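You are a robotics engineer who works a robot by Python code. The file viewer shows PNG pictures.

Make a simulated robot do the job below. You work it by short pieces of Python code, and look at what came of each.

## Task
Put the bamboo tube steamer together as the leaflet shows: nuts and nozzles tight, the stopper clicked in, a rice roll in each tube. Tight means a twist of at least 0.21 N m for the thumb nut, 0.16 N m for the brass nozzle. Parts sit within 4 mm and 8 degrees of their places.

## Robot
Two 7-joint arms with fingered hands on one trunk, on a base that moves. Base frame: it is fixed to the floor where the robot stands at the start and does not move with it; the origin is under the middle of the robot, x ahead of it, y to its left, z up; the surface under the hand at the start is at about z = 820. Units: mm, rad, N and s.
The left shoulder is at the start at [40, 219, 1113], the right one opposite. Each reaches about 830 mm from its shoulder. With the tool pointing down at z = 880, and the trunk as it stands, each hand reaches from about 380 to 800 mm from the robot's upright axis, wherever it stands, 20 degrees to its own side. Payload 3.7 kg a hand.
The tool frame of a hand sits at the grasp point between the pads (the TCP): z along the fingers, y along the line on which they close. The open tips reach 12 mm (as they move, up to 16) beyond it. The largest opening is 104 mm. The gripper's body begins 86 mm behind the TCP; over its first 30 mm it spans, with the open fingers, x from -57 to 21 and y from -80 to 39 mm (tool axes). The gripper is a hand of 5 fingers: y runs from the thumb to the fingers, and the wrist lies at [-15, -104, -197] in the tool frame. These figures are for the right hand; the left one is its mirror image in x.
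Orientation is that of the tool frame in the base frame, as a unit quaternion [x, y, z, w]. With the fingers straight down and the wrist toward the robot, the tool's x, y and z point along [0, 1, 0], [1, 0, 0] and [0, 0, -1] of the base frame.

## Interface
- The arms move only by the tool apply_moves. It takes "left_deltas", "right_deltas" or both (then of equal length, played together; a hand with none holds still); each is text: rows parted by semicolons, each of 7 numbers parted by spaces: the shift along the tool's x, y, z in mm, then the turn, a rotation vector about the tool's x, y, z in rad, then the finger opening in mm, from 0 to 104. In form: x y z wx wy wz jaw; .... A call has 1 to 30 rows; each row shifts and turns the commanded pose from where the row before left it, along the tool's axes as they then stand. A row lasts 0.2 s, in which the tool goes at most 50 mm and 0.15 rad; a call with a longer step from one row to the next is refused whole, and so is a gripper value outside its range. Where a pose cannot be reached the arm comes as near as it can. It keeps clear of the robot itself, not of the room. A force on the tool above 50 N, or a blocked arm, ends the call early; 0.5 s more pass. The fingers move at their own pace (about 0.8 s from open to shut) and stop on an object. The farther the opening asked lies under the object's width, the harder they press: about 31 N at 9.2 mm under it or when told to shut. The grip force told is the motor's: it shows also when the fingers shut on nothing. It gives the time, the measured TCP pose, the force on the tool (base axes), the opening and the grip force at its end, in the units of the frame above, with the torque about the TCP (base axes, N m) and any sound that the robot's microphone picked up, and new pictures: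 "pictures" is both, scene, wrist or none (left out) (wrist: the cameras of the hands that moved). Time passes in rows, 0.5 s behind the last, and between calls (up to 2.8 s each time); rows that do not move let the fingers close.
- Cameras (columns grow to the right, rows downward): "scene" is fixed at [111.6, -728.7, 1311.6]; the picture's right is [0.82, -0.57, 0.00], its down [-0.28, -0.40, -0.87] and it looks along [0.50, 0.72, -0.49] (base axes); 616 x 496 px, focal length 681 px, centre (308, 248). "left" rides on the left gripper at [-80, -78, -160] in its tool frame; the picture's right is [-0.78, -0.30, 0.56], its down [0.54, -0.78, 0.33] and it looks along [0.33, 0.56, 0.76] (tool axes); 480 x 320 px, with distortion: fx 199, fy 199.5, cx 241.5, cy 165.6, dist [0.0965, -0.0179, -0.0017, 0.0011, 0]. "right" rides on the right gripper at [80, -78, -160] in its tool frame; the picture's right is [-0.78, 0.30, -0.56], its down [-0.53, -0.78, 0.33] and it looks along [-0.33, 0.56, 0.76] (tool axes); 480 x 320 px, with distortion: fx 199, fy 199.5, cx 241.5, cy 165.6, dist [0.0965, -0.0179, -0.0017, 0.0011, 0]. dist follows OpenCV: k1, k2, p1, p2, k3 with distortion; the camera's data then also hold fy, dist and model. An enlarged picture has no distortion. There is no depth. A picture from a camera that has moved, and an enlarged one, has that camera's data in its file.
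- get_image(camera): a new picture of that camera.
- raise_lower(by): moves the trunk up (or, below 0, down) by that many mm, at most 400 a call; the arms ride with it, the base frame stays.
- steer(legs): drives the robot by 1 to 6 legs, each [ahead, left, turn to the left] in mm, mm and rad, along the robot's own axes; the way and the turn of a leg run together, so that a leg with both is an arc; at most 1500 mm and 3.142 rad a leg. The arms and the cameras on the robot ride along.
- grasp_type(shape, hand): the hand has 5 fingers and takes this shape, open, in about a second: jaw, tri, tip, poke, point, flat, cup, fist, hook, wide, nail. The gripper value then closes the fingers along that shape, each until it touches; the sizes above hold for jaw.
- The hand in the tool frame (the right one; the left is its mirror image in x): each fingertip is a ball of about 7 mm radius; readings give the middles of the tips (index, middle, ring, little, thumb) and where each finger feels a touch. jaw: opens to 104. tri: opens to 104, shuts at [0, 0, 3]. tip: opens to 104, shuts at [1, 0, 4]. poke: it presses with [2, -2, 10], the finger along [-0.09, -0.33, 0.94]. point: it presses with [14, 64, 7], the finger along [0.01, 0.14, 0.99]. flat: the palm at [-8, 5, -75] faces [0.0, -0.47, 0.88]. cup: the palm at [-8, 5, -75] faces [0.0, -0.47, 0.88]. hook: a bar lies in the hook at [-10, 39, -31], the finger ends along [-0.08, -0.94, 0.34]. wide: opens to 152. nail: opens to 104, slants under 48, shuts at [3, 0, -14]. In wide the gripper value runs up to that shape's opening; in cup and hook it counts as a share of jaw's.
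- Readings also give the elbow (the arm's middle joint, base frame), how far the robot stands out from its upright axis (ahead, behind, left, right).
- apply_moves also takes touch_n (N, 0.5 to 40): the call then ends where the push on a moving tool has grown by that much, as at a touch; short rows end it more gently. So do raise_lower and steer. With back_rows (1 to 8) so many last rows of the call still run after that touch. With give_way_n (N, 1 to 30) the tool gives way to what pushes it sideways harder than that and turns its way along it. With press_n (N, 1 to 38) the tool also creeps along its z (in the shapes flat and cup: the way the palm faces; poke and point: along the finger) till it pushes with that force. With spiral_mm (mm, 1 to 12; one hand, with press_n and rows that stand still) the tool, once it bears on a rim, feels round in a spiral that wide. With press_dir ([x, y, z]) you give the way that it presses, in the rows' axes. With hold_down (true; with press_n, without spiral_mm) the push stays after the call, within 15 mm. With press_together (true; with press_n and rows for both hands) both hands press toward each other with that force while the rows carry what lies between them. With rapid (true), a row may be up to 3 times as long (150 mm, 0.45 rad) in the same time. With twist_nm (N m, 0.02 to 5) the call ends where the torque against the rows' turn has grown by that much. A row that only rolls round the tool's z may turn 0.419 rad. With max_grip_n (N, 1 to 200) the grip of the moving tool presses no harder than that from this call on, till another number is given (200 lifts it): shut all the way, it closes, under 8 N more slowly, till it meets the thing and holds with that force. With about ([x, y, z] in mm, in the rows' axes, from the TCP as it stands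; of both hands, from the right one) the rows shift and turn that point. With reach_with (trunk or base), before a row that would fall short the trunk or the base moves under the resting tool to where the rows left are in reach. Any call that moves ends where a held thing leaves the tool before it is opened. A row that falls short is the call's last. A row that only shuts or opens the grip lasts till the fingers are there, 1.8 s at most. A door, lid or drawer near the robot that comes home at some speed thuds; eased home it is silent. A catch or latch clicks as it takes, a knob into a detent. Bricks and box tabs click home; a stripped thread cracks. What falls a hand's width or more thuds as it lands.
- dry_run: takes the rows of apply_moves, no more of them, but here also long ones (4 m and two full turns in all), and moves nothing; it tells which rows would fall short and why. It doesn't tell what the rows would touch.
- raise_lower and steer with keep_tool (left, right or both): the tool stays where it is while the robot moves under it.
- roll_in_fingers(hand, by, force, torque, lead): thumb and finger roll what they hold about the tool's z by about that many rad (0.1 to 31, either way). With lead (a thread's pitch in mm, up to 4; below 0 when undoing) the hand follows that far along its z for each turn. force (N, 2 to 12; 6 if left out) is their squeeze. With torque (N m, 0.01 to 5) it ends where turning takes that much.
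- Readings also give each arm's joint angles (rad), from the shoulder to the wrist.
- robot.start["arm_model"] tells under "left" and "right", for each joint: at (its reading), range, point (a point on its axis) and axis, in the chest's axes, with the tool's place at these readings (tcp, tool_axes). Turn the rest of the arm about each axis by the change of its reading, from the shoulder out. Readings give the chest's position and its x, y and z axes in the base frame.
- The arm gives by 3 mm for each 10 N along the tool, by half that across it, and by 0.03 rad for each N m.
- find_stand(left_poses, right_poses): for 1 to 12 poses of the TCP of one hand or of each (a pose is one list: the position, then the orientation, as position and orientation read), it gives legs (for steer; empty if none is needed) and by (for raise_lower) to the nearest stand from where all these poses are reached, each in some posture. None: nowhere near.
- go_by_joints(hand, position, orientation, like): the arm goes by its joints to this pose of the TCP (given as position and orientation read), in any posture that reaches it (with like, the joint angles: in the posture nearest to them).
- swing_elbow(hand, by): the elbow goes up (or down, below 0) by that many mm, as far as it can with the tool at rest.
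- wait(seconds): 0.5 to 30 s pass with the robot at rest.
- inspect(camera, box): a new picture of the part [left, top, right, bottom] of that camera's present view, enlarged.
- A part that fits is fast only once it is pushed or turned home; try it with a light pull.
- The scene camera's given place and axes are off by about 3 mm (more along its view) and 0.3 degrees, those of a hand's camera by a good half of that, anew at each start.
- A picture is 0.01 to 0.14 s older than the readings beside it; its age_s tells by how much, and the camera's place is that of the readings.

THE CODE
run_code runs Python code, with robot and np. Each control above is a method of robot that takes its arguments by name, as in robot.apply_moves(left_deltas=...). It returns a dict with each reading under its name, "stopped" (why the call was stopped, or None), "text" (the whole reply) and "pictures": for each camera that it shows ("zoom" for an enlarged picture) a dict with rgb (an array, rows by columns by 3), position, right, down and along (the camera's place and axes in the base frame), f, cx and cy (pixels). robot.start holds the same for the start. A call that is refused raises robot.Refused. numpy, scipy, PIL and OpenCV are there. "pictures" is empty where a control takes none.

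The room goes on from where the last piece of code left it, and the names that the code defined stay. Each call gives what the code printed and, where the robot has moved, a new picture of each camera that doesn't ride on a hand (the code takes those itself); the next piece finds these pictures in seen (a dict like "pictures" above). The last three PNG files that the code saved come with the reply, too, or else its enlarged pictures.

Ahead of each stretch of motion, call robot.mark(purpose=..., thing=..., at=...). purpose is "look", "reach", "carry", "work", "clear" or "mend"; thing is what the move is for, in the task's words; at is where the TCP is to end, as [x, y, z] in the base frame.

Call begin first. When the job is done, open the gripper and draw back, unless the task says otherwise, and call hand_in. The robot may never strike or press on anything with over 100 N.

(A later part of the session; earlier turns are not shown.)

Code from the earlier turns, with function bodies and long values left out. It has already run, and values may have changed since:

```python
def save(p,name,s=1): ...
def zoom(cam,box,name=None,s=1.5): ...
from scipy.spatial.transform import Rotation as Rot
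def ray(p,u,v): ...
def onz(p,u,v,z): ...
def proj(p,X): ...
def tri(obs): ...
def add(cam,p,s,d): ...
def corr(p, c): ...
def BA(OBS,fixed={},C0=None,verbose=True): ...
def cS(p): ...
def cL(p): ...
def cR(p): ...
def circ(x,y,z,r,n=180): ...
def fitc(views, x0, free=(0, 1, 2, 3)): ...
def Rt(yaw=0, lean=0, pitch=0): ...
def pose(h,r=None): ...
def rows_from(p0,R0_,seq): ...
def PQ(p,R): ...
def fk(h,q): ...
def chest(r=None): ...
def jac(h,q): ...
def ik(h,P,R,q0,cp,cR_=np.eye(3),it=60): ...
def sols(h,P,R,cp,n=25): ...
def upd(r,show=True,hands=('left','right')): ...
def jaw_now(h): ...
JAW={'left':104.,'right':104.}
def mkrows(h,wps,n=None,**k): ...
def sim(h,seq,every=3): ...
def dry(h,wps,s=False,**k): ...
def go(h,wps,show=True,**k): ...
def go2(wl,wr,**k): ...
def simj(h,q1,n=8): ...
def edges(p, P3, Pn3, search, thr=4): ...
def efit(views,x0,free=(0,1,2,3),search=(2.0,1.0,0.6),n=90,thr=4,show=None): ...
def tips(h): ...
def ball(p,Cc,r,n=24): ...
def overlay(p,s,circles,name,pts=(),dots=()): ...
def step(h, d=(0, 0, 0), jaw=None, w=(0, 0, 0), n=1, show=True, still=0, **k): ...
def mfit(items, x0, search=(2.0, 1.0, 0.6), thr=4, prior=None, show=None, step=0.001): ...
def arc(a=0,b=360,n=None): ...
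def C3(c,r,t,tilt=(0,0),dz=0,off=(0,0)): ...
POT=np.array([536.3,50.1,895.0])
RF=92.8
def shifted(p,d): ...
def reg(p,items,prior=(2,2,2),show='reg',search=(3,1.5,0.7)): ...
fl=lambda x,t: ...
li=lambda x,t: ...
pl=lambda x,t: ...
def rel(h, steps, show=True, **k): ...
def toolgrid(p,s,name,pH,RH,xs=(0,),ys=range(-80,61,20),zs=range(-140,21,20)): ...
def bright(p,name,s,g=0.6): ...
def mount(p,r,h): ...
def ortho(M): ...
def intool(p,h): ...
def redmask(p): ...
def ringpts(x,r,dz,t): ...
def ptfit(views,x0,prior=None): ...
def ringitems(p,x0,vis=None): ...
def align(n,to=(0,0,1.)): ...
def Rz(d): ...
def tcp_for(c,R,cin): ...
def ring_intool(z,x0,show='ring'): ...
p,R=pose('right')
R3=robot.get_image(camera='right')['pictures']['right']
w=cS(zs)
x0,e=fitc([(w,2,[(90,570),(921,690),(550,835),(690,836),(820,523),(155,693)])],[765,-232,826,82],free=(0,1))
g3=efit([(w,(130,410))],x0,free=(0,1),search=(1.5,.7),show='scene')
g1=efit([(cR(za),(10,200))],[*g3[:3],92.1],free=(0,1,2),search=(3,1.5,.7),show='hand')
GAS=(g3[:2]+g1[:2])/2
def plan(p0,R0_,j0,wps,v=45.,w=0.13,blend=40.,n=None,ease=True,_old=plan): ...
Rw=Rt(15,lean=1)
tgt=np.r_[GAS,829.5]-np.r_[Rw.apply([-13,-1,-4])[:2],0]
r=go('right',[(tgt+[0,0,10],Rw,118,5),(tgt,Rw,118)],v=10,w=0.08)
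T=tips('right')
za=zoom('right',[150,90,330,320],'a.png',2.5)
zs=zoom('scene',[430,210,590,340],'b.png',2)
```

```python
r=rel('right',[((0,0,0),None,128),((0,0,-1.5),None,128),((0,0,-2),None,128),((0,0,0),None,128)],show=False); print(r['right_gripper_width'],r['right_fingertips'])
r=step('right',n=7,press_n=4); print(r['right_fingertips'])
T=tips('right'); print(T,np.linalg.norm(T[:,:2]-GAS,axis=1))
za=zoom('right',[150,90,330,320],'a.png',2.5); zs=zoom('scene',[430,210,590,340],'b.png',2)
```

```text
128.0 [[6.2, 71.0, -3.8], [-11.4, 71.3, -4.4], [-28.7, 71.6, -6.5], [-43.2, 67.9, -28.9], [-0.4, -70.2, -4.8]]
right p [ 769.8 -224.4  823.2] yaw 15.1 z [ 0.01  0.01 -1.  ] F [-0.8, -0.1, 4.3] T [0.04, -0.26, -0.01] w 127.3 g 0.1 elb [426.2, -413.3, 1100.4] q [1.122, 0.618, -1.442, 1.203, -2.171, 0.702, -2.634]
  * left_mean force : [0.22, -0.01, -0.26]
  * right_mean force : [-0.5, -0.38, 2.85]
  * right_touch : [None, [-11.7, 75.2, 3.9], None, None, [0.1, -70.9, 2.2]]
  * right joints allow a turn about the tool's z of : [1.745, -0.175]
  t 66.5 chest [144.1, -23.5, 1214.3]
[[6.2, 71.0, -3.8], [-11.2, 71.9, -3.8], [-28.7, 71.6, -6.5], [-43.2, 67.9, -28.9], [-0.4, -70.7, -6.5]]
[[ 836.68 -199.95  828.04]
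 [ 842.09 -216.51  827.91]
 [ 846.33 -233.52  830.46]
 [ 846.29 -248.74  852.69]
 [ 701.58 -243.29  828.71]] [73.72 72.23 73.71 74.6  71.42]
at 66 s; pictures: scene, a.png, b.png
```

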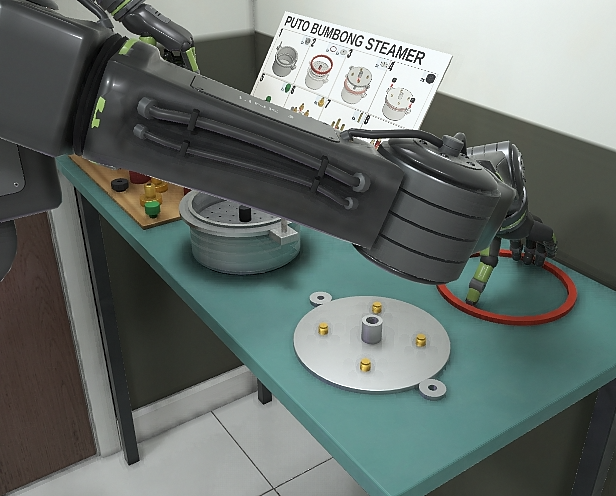

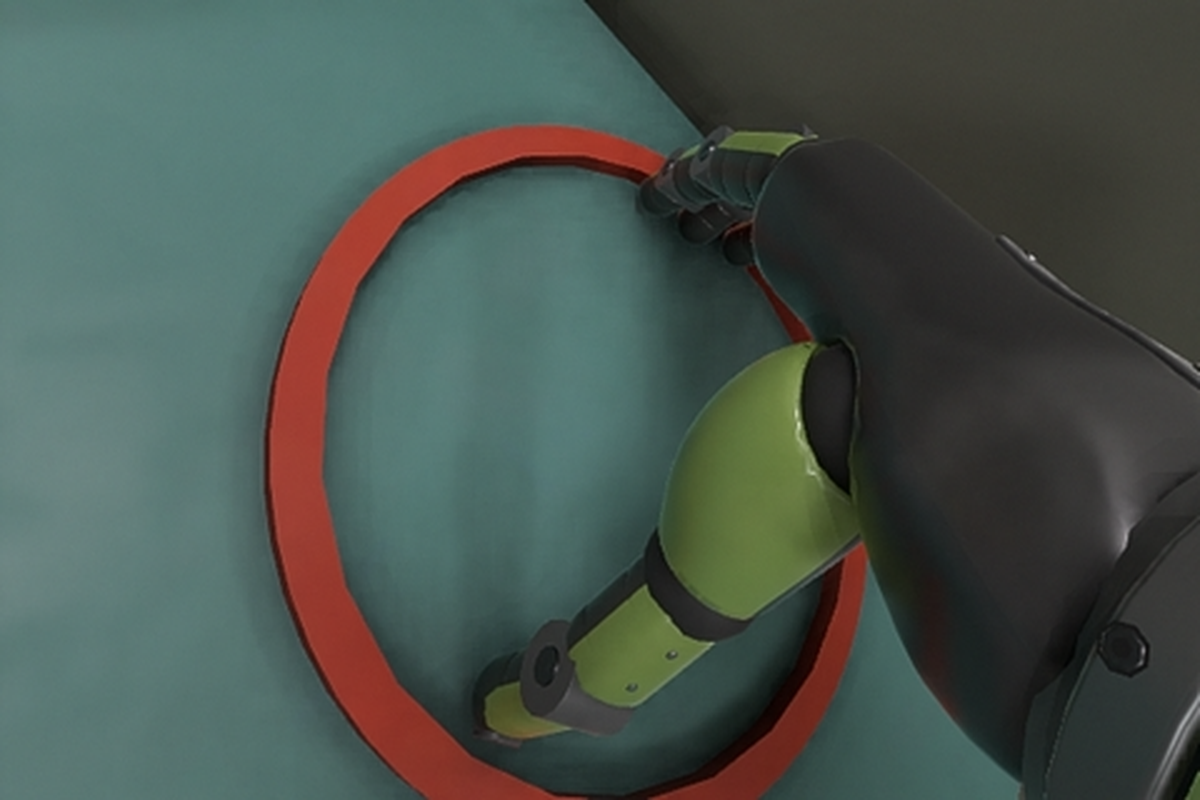

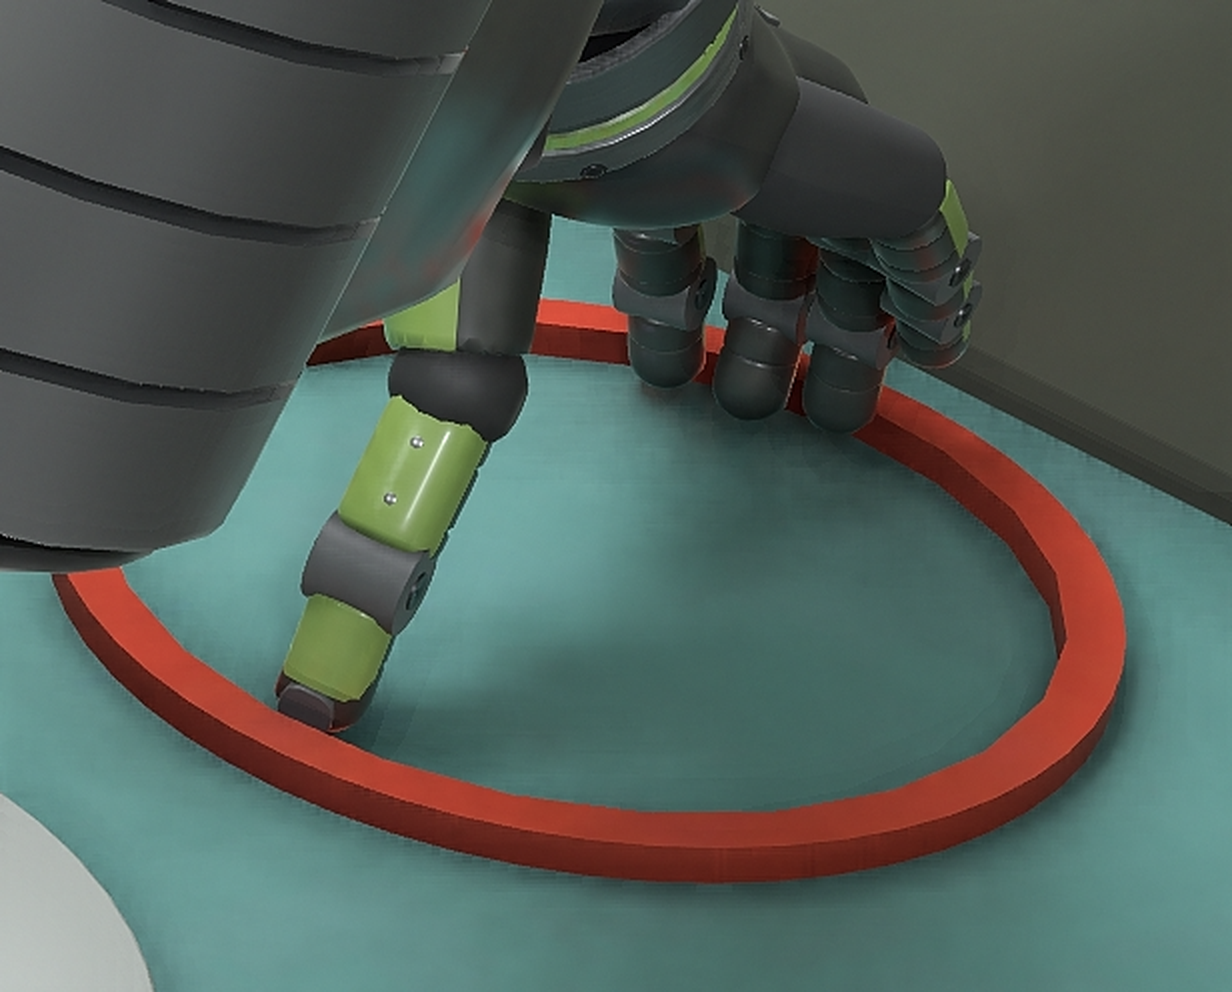

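```python
r=rel('right',[((0,0,0),None,132)]*5+[((0,0,0),None,139)]*6,press_n=4); print(r['right_fingertips'])
T=tips('right'); print(T,np.linalg.norm(T[:,:2]-GAS,axis=1))
za=zoom('right',[150,90,330,320],'a.png',2.5); zs=zoom('scene',[430,210,590,340],'b.png',2)
```

```text
right p [ 770.1 -223.1  821.2] yaw 15.1 z [-0.    0.01 -1.  ] F [-0.3, -1.0, 3.5] T [-0.02, -0.02, -0.07] w 135.6 g 2.4 elb [425.8, -409.9, 1099.7] q [1.122, 0.609, -1.443, 1.183, -2.149, 0.705, -2.651]
  * left_mean force : [-0.06, 0.13, -0.11]
  * right_mean force : [-0.74, -0.52, 3.35]
  * right_touch : [None, [-13.5, 79.0, 0.2], [-31.3, 82.0, -6.5], None, [2.4, -78.2, -1.8]]
  * right joints allow a turn about the tool's z of : [1.745, -0.175]
  t 69.6 chest [144.1, -23.4, 1214.3]
[[6.4, 72.8, -7.1], [-10.9, 74.9, -6.8], [-26.1, 75.9, -11.3], [-44.0, 72.1, -31.3], [-0.6, -72.0, -7.1]]
[[ 838.73 -198.04  828.52]
 [ 845.26 -214.19  827.99]
 [ 850.2  -228.66  832.27]
 [ 851.24 -247.21  852.01]
 [ 700.76 -242.55  828.16]] [76.45 75.94 77.91 79.27 72.18]
at 70 s; pictures: scene, a.png, b.png
```

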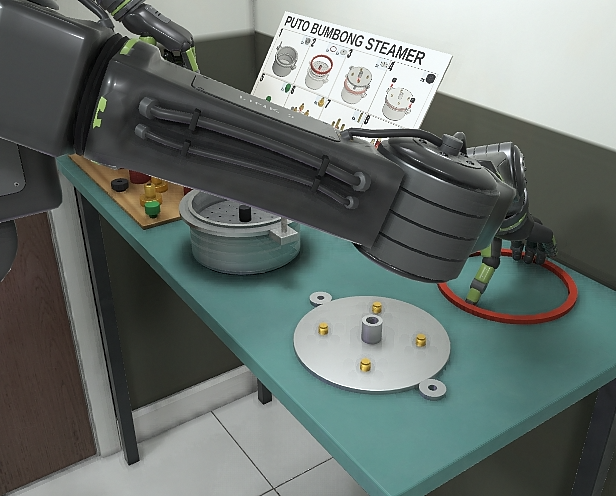

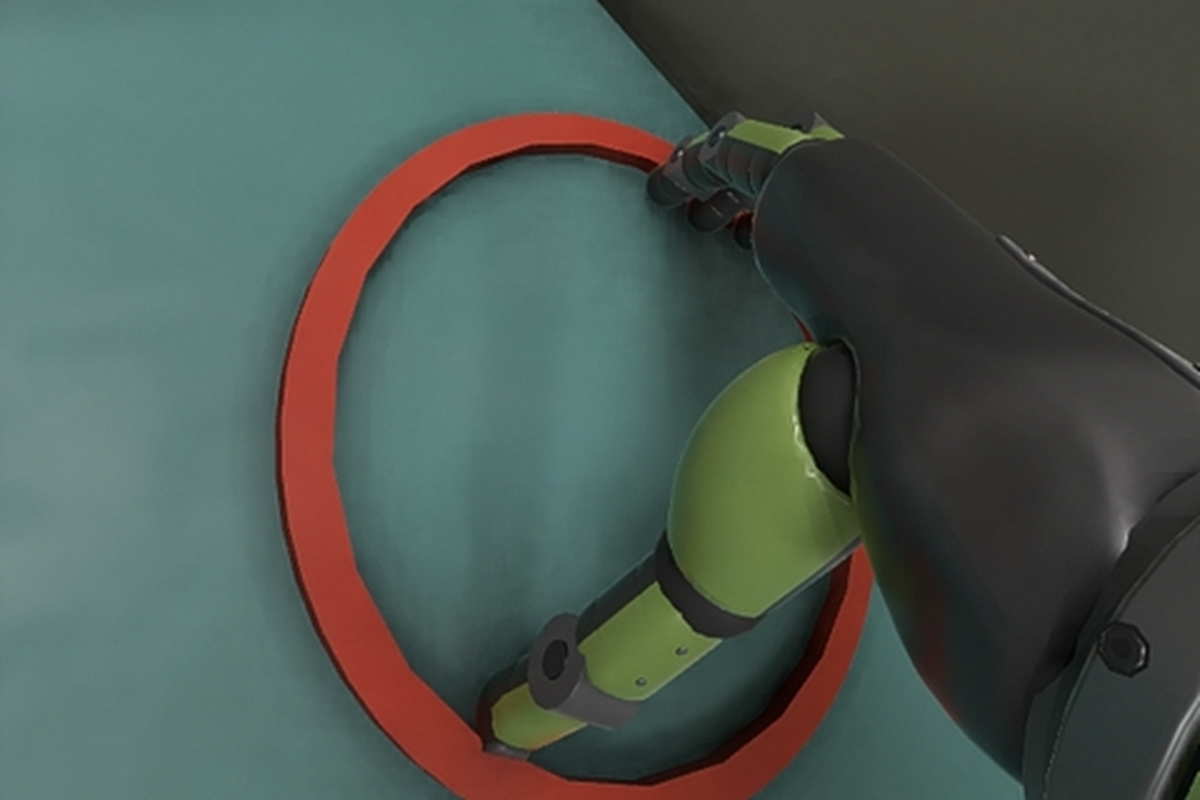

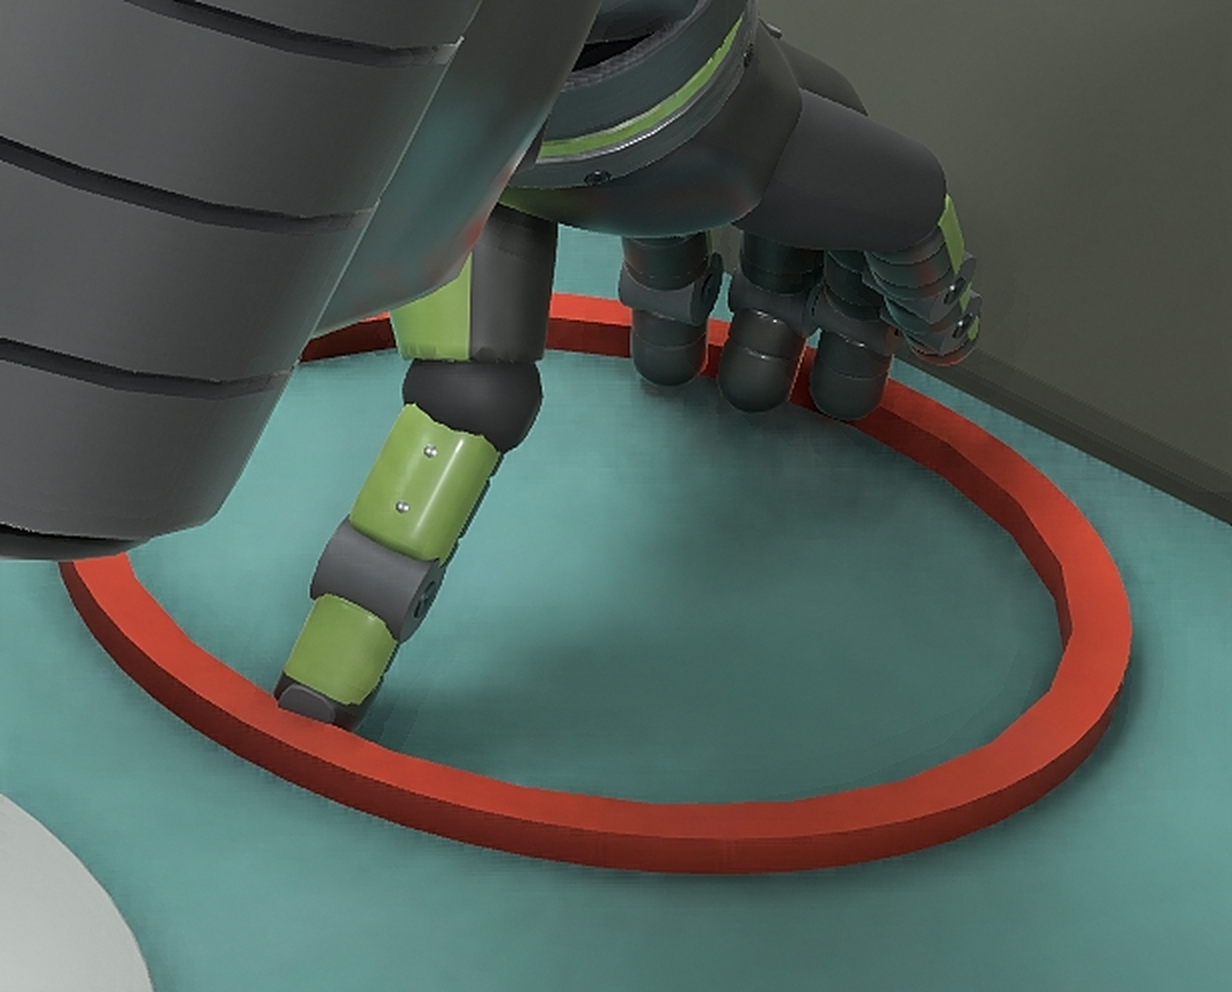

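```python
r=rel('right',[((0,0,0),None,147)]*6,press_n=4); print(r['right_fingertips'])
r=rel('right',[((0,0,4),),((0,0,6),),((0,0,6),),((0,0,4),)]); print(r['right_fingertips'])
za=zoom('right',[150,90,330,320],'a.png',2.5); zs=zoom('scene',[430,200,590,330],'b.png',2)
```

```text
right p [ 769.1 -224.8  819.1] yaw 15.2 z [-0.01  0.01 -1.  ] F [-0.3, -0.4, 2.4] T [-0.08, 0.15, 0.03] w 144.8 g 1.0 elb [425.8, -407.7, 1101.6] q [1.124, 0.607, -1.445, 1.182, -2.142, 0.707, -2.656]
  * left_mean force : [0.01, -0.07, 0.03]
  * right_mean force : [0.07, 0.07, 2.86]
  * right_touch : [[9.9, 81.2, -8.6], [-9.1, 84.4, -7.8], [-30.6, 82.4, -7.7], None, [2.3, -79.1, -5.4]]
  * right joints allow a turn about the tool's z of : [1.745, -0.175]
  t 71.8 chest [144.5, -23.4, 1214.3]
[[7.1, 75.8, -9.6], [-11.2, 77.3, -10.3], [-27.1, 76.5, -13.3], [-45.3, 76.1, -36.2], [-0.6, -73.1, -7.3]]
right p [ 769.9 -225.   839.2] yaw 15.0 z [-0.    0.02 -1.  ] F [0.3, -0.1, -0.5] T [0.0, 0.01, 0.0] w 144.8 g 1.3 elb [425.8, -415.8, 1105.9] q [1.148, 0.635, -1.438, 1.234, -2.142, 0.744, -2.641]
  * right_touch : [[10.4, 81.9, -7.6], [-10.2, 84.6, -7.4], [-30.7, 82.6, -8.3], None, [3.1, -80.7, -5.6]]
  * right joints allow a turn about the tool's z of : [1.745, -0.175]
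  t 73.0 chest [143.6, -22.8, 1213.3]
[[7.1, 75.8, -9.6], [-11.0, 78.5, -9.4], [-27.0, 78.6, -12.3], [-45.3, 76.1, -36.2], [-0.6, -73.1, -7.3]]
at 73 s; pictures: scene, a.png, b.png
```

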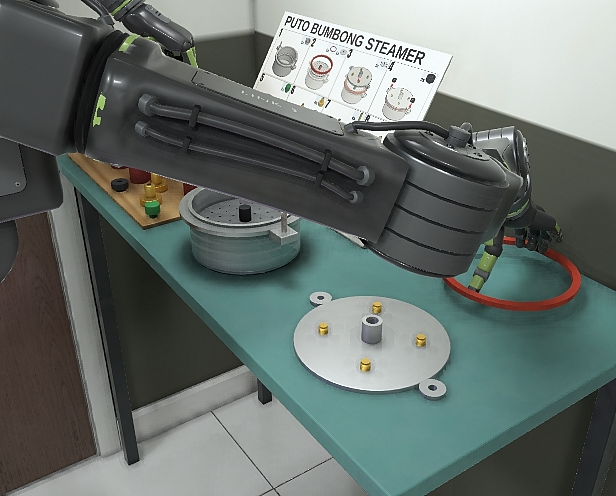

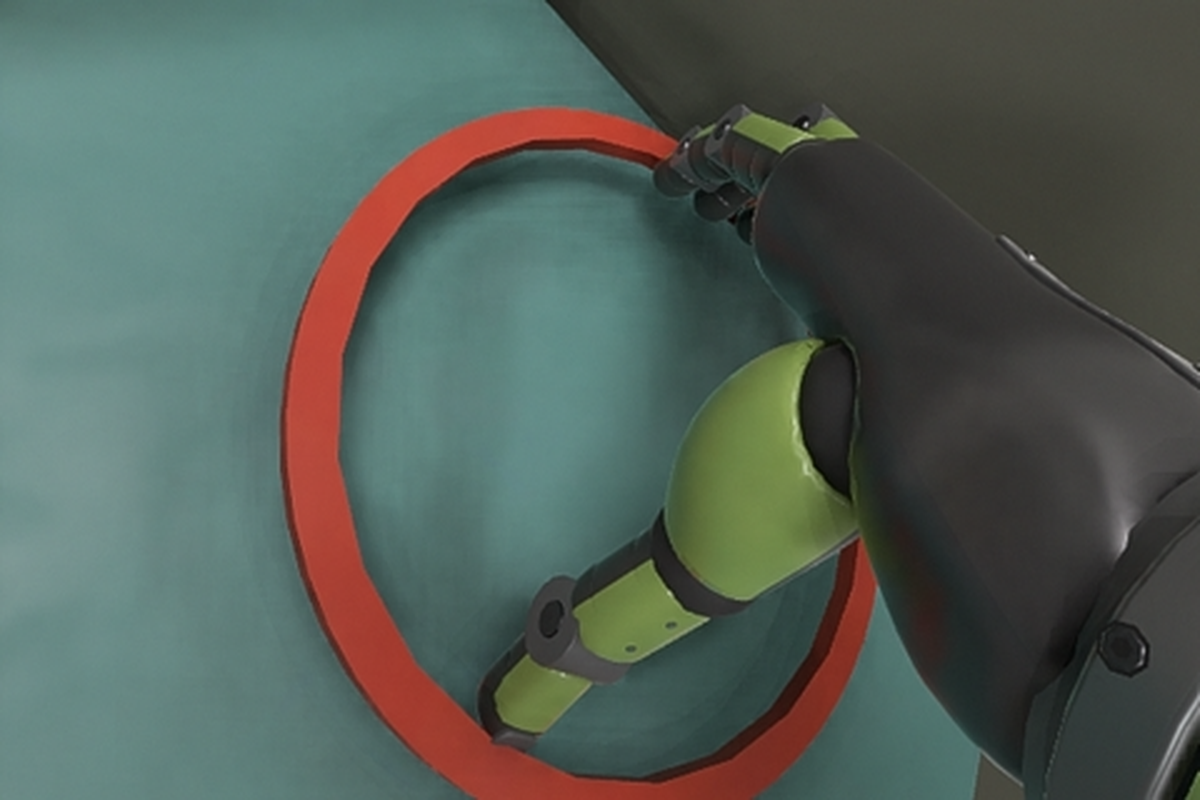

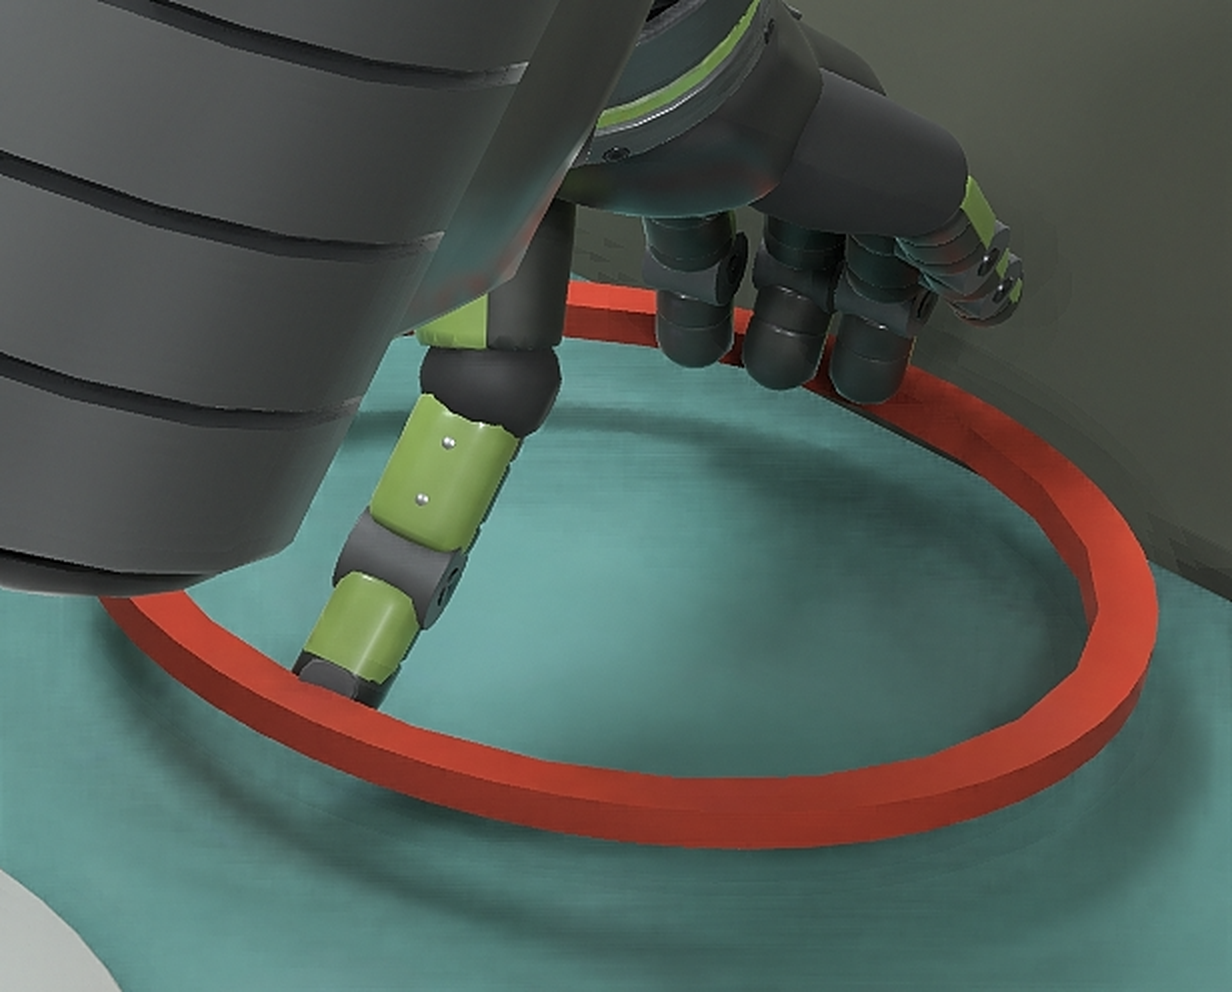

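```python
def ring_intool(z,x0,show='ring',search=(3,2,1,.7)):
    vt=cR(intool(z,'right'))
    return mfit([(vt,(lambda x,t:C3(x,92.1,t,tilt=x[3:5])),arc(-45,70)),(vt,(lambda x,t:C3(x,82,t,tilt=x[3:5])),arc(-130,70))],x0,search=search,show=show),vt
x1,vt=ring_intool(za,[-14,2,-7.5,0,0.],'lifted')
r=upd(robot.wait(seconds=2),hands=('right',)); print(r['right_fingertips'])
za2=zoom('right',[150,90,330,320]); x2,vt=ring_intool(za2,x1,'after 2 s')
overlay(vt,2.5,[],'a.png',dots=[ringpts(x2,82,0,arc()),ringpts(x2,92,0,arc())]); zs=zoom('scene',[430,200,590,330],'b.png',2)
```

```text
lifted [-12.8    2.93  -8.73   0.49  -1.1 ] [(28, 0.07), (49, 0.15)]
right p [ 769.7 -225.   839.1] yaw 15.0 z [-0.    0.02 -1.  ] F [0.5, -0.9, -0.7] T [0.0, 0.0, 0.0] w 144.8 g 0.4 elb [425.8, -415.8, 1105.9] q [1.148, 0.635, -1.438, 1.236, -2.142, 0.744, -2.641]
  * left_mean force : [-0.03, 0.12, -0.21]
  * right_mean force : [0.06, 0.05, -0.57]
  * right_touch : [[9.6, 82.5, -8.3], [-9.8, 83.3, -7.7], [-30.7, 82.7, -8.4], None, [3.8, -81.1, -5.1]]
  t 75.0 chest [143.5, -22.8, 1213.3]
[[7.1, 75.8, -9.6], [-11.0, 78.5, -9.4], [-27.0, 78.6, -12.3], [-45.3, 76.1, -36.2], [-0.6, -73.1, -7.3]]
after 2 s [-12.8    2.93  -8.73   0.5   -1.07] [(28, 0.08), (49, 0.14)]
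at 75 s; pictures: scene, a.png, b.png
```

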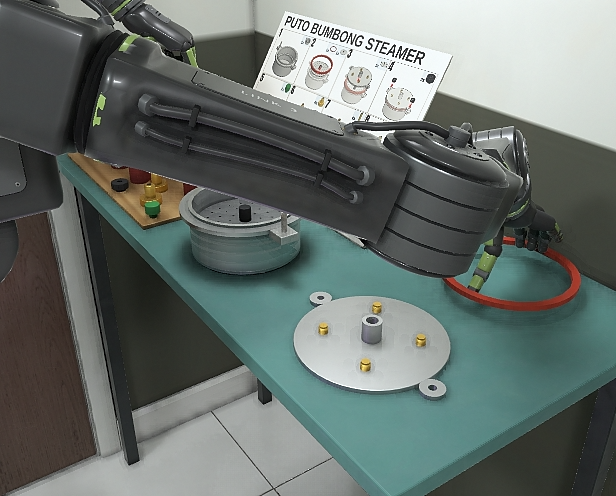

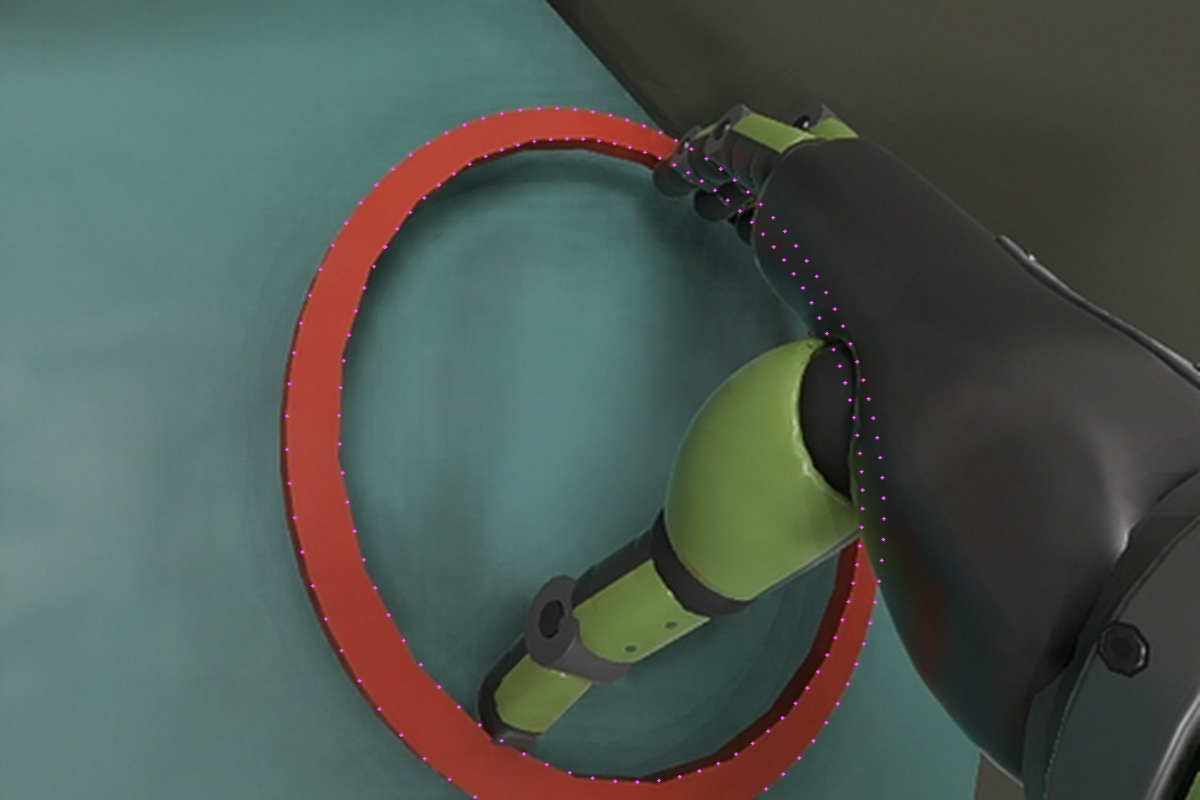

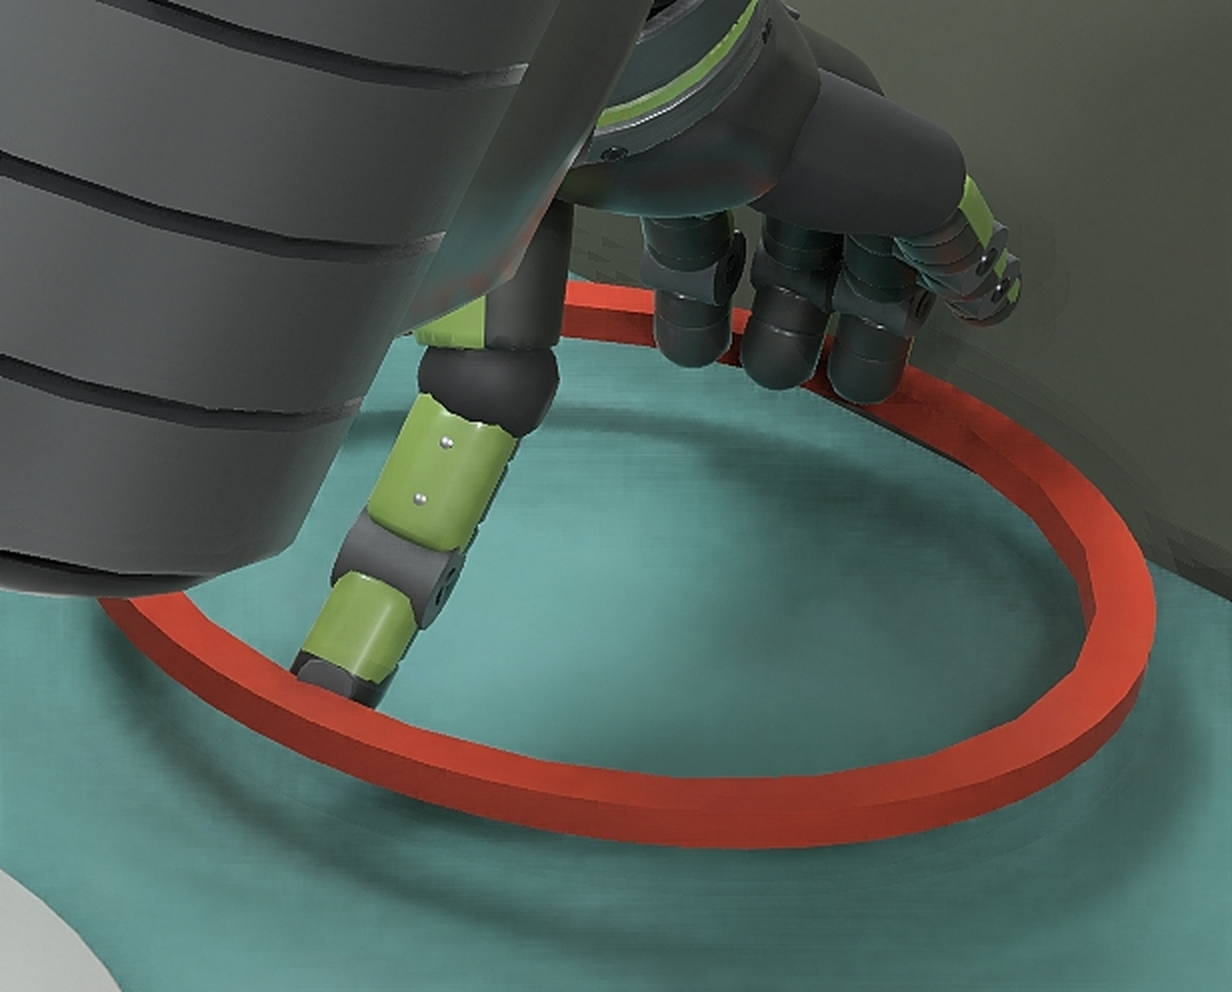

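```python
p,R=pose('right'); ring_c=x2[:3].copy(); ring_n=-Rot.from_rotvec(np.radians([x2[3],x2[4],0])).apply([0,0,1])
Rl=Rz(7)*align(R.apply(ring_n))*R
wr=[(tcp_for([680,-200,952],Rl,ring_c),Rl,None,90),(tcp_for([536.3,50.1,960],Rl,ring_c),Rl,None,28),(tcp_for([536.3,50.1,914],Rl,ring_c),Rl,None)]
r=dry('right',wr,s=True,v=30)
if 'every row' in r['text']:
    robot.mark(purpose='carry',thing='red gasket ring',at=[float(a) for a in tcp_for([536.3,50.1,903],Rl,ring_c)])
    r=go('right',wr,v=30)
    za=zoom('right',[130,80,330,320],'a.png',2.5); zb=zoom('left',[270,0,480,160],'b.png',2.5)
```

```text
18 rows: every row is in reach
   0 [ 762. -222.  847.] e0.2 elb [ 424. -422. 1109.] [ 1.16  0.65 -1.44  1.28 -2.15  0.77 -2.62]
   3 [ 710. -200.  902.] e0.0 elb [ 406. -455. 1131.] [ 1.21  0.78 -1.42  1.62 -2.19  0.91 -2.5 ]
   6 [ 654. -151.  940.] e0.0 elb [ 407. -456. 1140.] [ 1.24  0.79 -1.41  1.89 -2.26  1.08 -2.32]
   9 [610. -80. 947.] e0.0 elb [ 435. -418. 1130.] [ 1.24  0.64 -1.43  2.02 -2.38  1.26 -2.1 ]
   12 [568.  -6. 949.] e0.0 elb [ 464. -355. 1118.] [ 1.24  0.42 -1.46  2.05 -2.46  1.43 -1.91]
   15 [529.  60. 934.] e0.0 elb [ 476. -287. 1101.] [ 1.2   0.2  -1.53  1.99 -2.55  1.54 -1.78]
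   17 [529.  61. 905.] e0.2 elb [ 470. -287. 1087.] [ 1.16  0.2  -1.57  1.96 -2.61  1.49 -1.77]
right p [528.   61.1 903.7] yaw 21.9 z [-0.    0.02 -1.  ] F [0.6, -0.1, -1.7] T [0.0, -0.01, 0.04] w 144.7 g 0.1 elb [470.9, -287.5, 1083.2] q [1.157, 0.201, -1.571, 1.97, -2.613, 1.497, -1.77]
  * right_touch : [[10.1, 81.7, -8.6], [-9.5, 83.8, -8.2], [-31.1, 83.2, -8.4], None, [2.9, -80.4, -6.0]]
  * right joints allow a turn about the tool's z of : [5.061, -1.047]
  t 79.1 chest [143.5, -23.0, 1212.7]
at 79 s; pictures: scene, a.png, b.png
```

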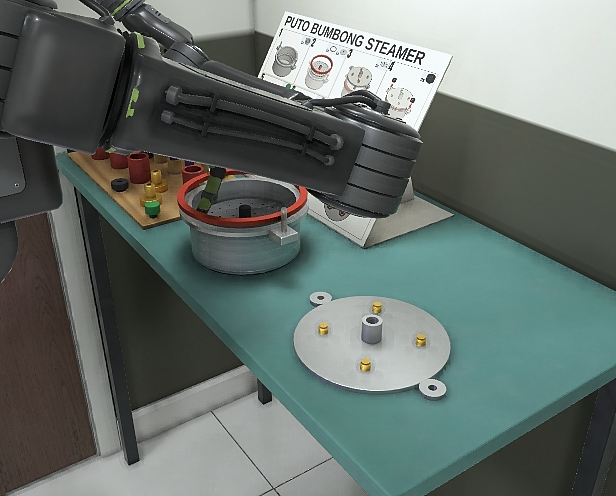

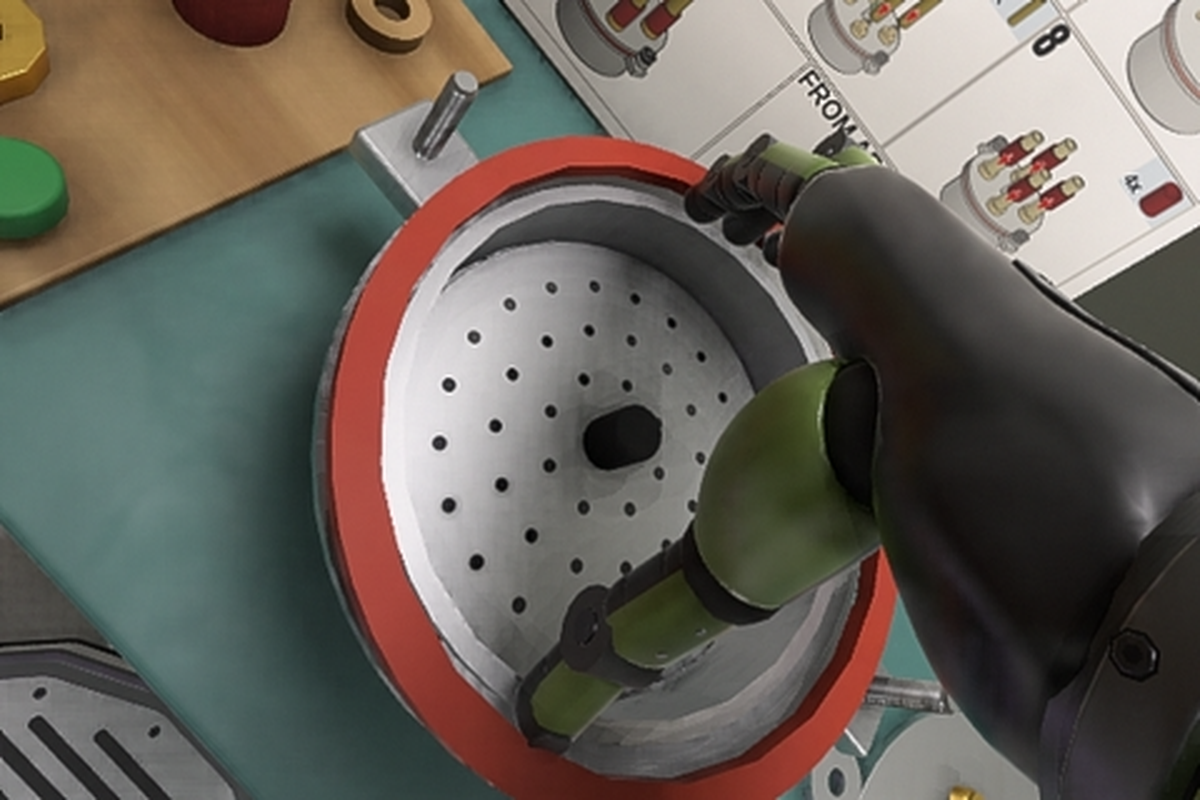

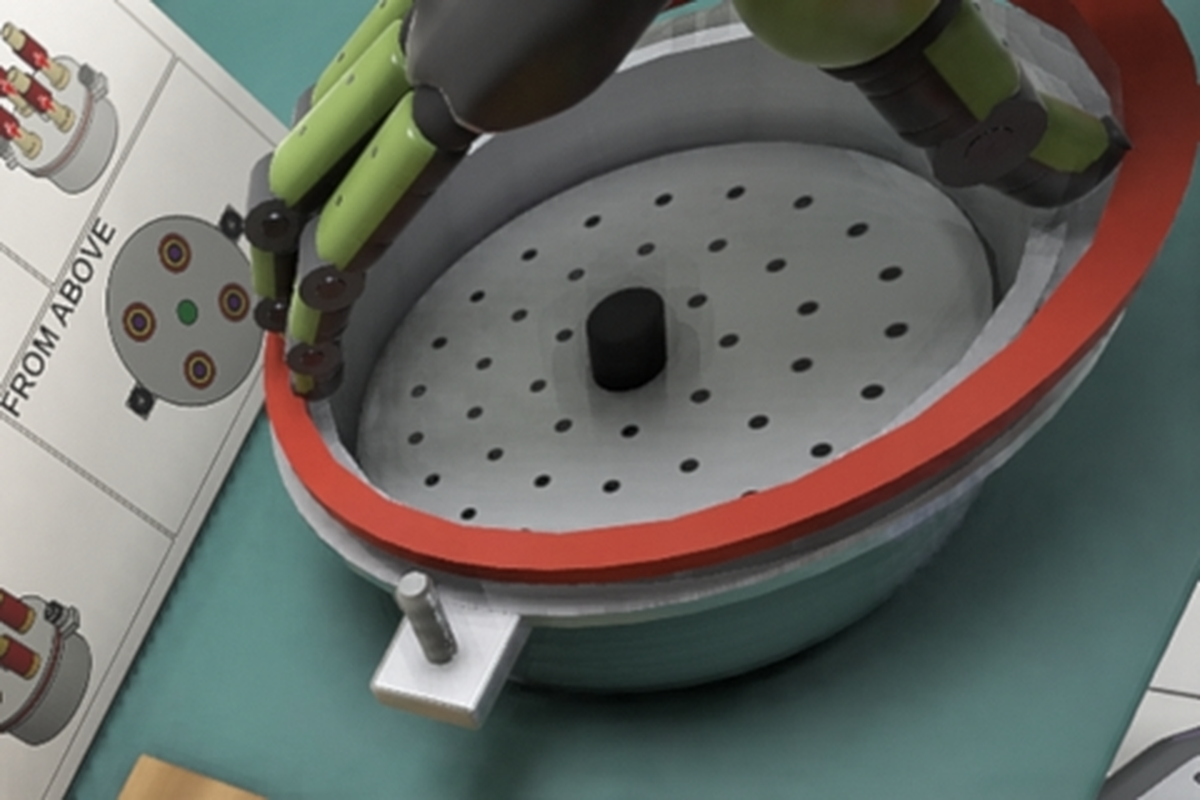

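```python
zc=zoom('scene',[172,160,318,278])
vS=reg(cS(zc),[(fl,arc(175,255)),(fl,arc(285,320)),(lambda x,t:C3(POT,RF,t,dz=-5),arc(185,255))],prior=(4,4,4))
vL=reg(cL(zb),[(fl,arc(20,80)),(fl,arc(100,160)),(li,arc(200,260)),(li,arc(10,40))])
vR=reg(cR(za),[(li,arc(0,170))])
ro=lambda x,t:C3(x,92.05,t,tilt=x[3:5]); ri=lambda x,t:C3(x,82,t,tilt=x[3:5])
xr=mfit([(vS,ro,arc(100,330)),(vS,ri,arc(100,330)),(vL,ro,arc(30,200)),(vL,ri,arc(30,200)),(vR,ro,arc(40,190)),(vR,ri,arc(40,240))],[535.5,50,912.5,0,0],search=(3,1.5,.7),show='ring')
overlay(vS,2,[],'a.png',dots=[ro(xr,arc()),ri(xr,arc()),fl(0,arc())]);overlay(vL,2.5,[],'b.png',dots=[ro(xr,arc()),ri(xr,arc()),fl(0,arc())]);overlay(vR,2.5,[],'c.png',dots=[ro(xr,arc()),ri(xr,arc()),li(0,arc())])
```

```text
reg [-0.28 -0.65  0.57] [(20, 0.04), (10, 0.05), (3, 0.5)]
reg [ 0.12 -0.93 -0.03] [(12, 0.07), (15, 0.06), (1, 0.0), (4, 0.32)]
reg [-1.52 -1.53 -0.81] [(41, 0.12)]
ring [533.91  48.42 912.88   0.12   0.19] [(52, 0.1), (57, 0.13), (37, 0.15), (39, 0.14), (35, 0.09), (46, 0.19)]
at 79 s; pictures: a.png, b.png, c.png
```

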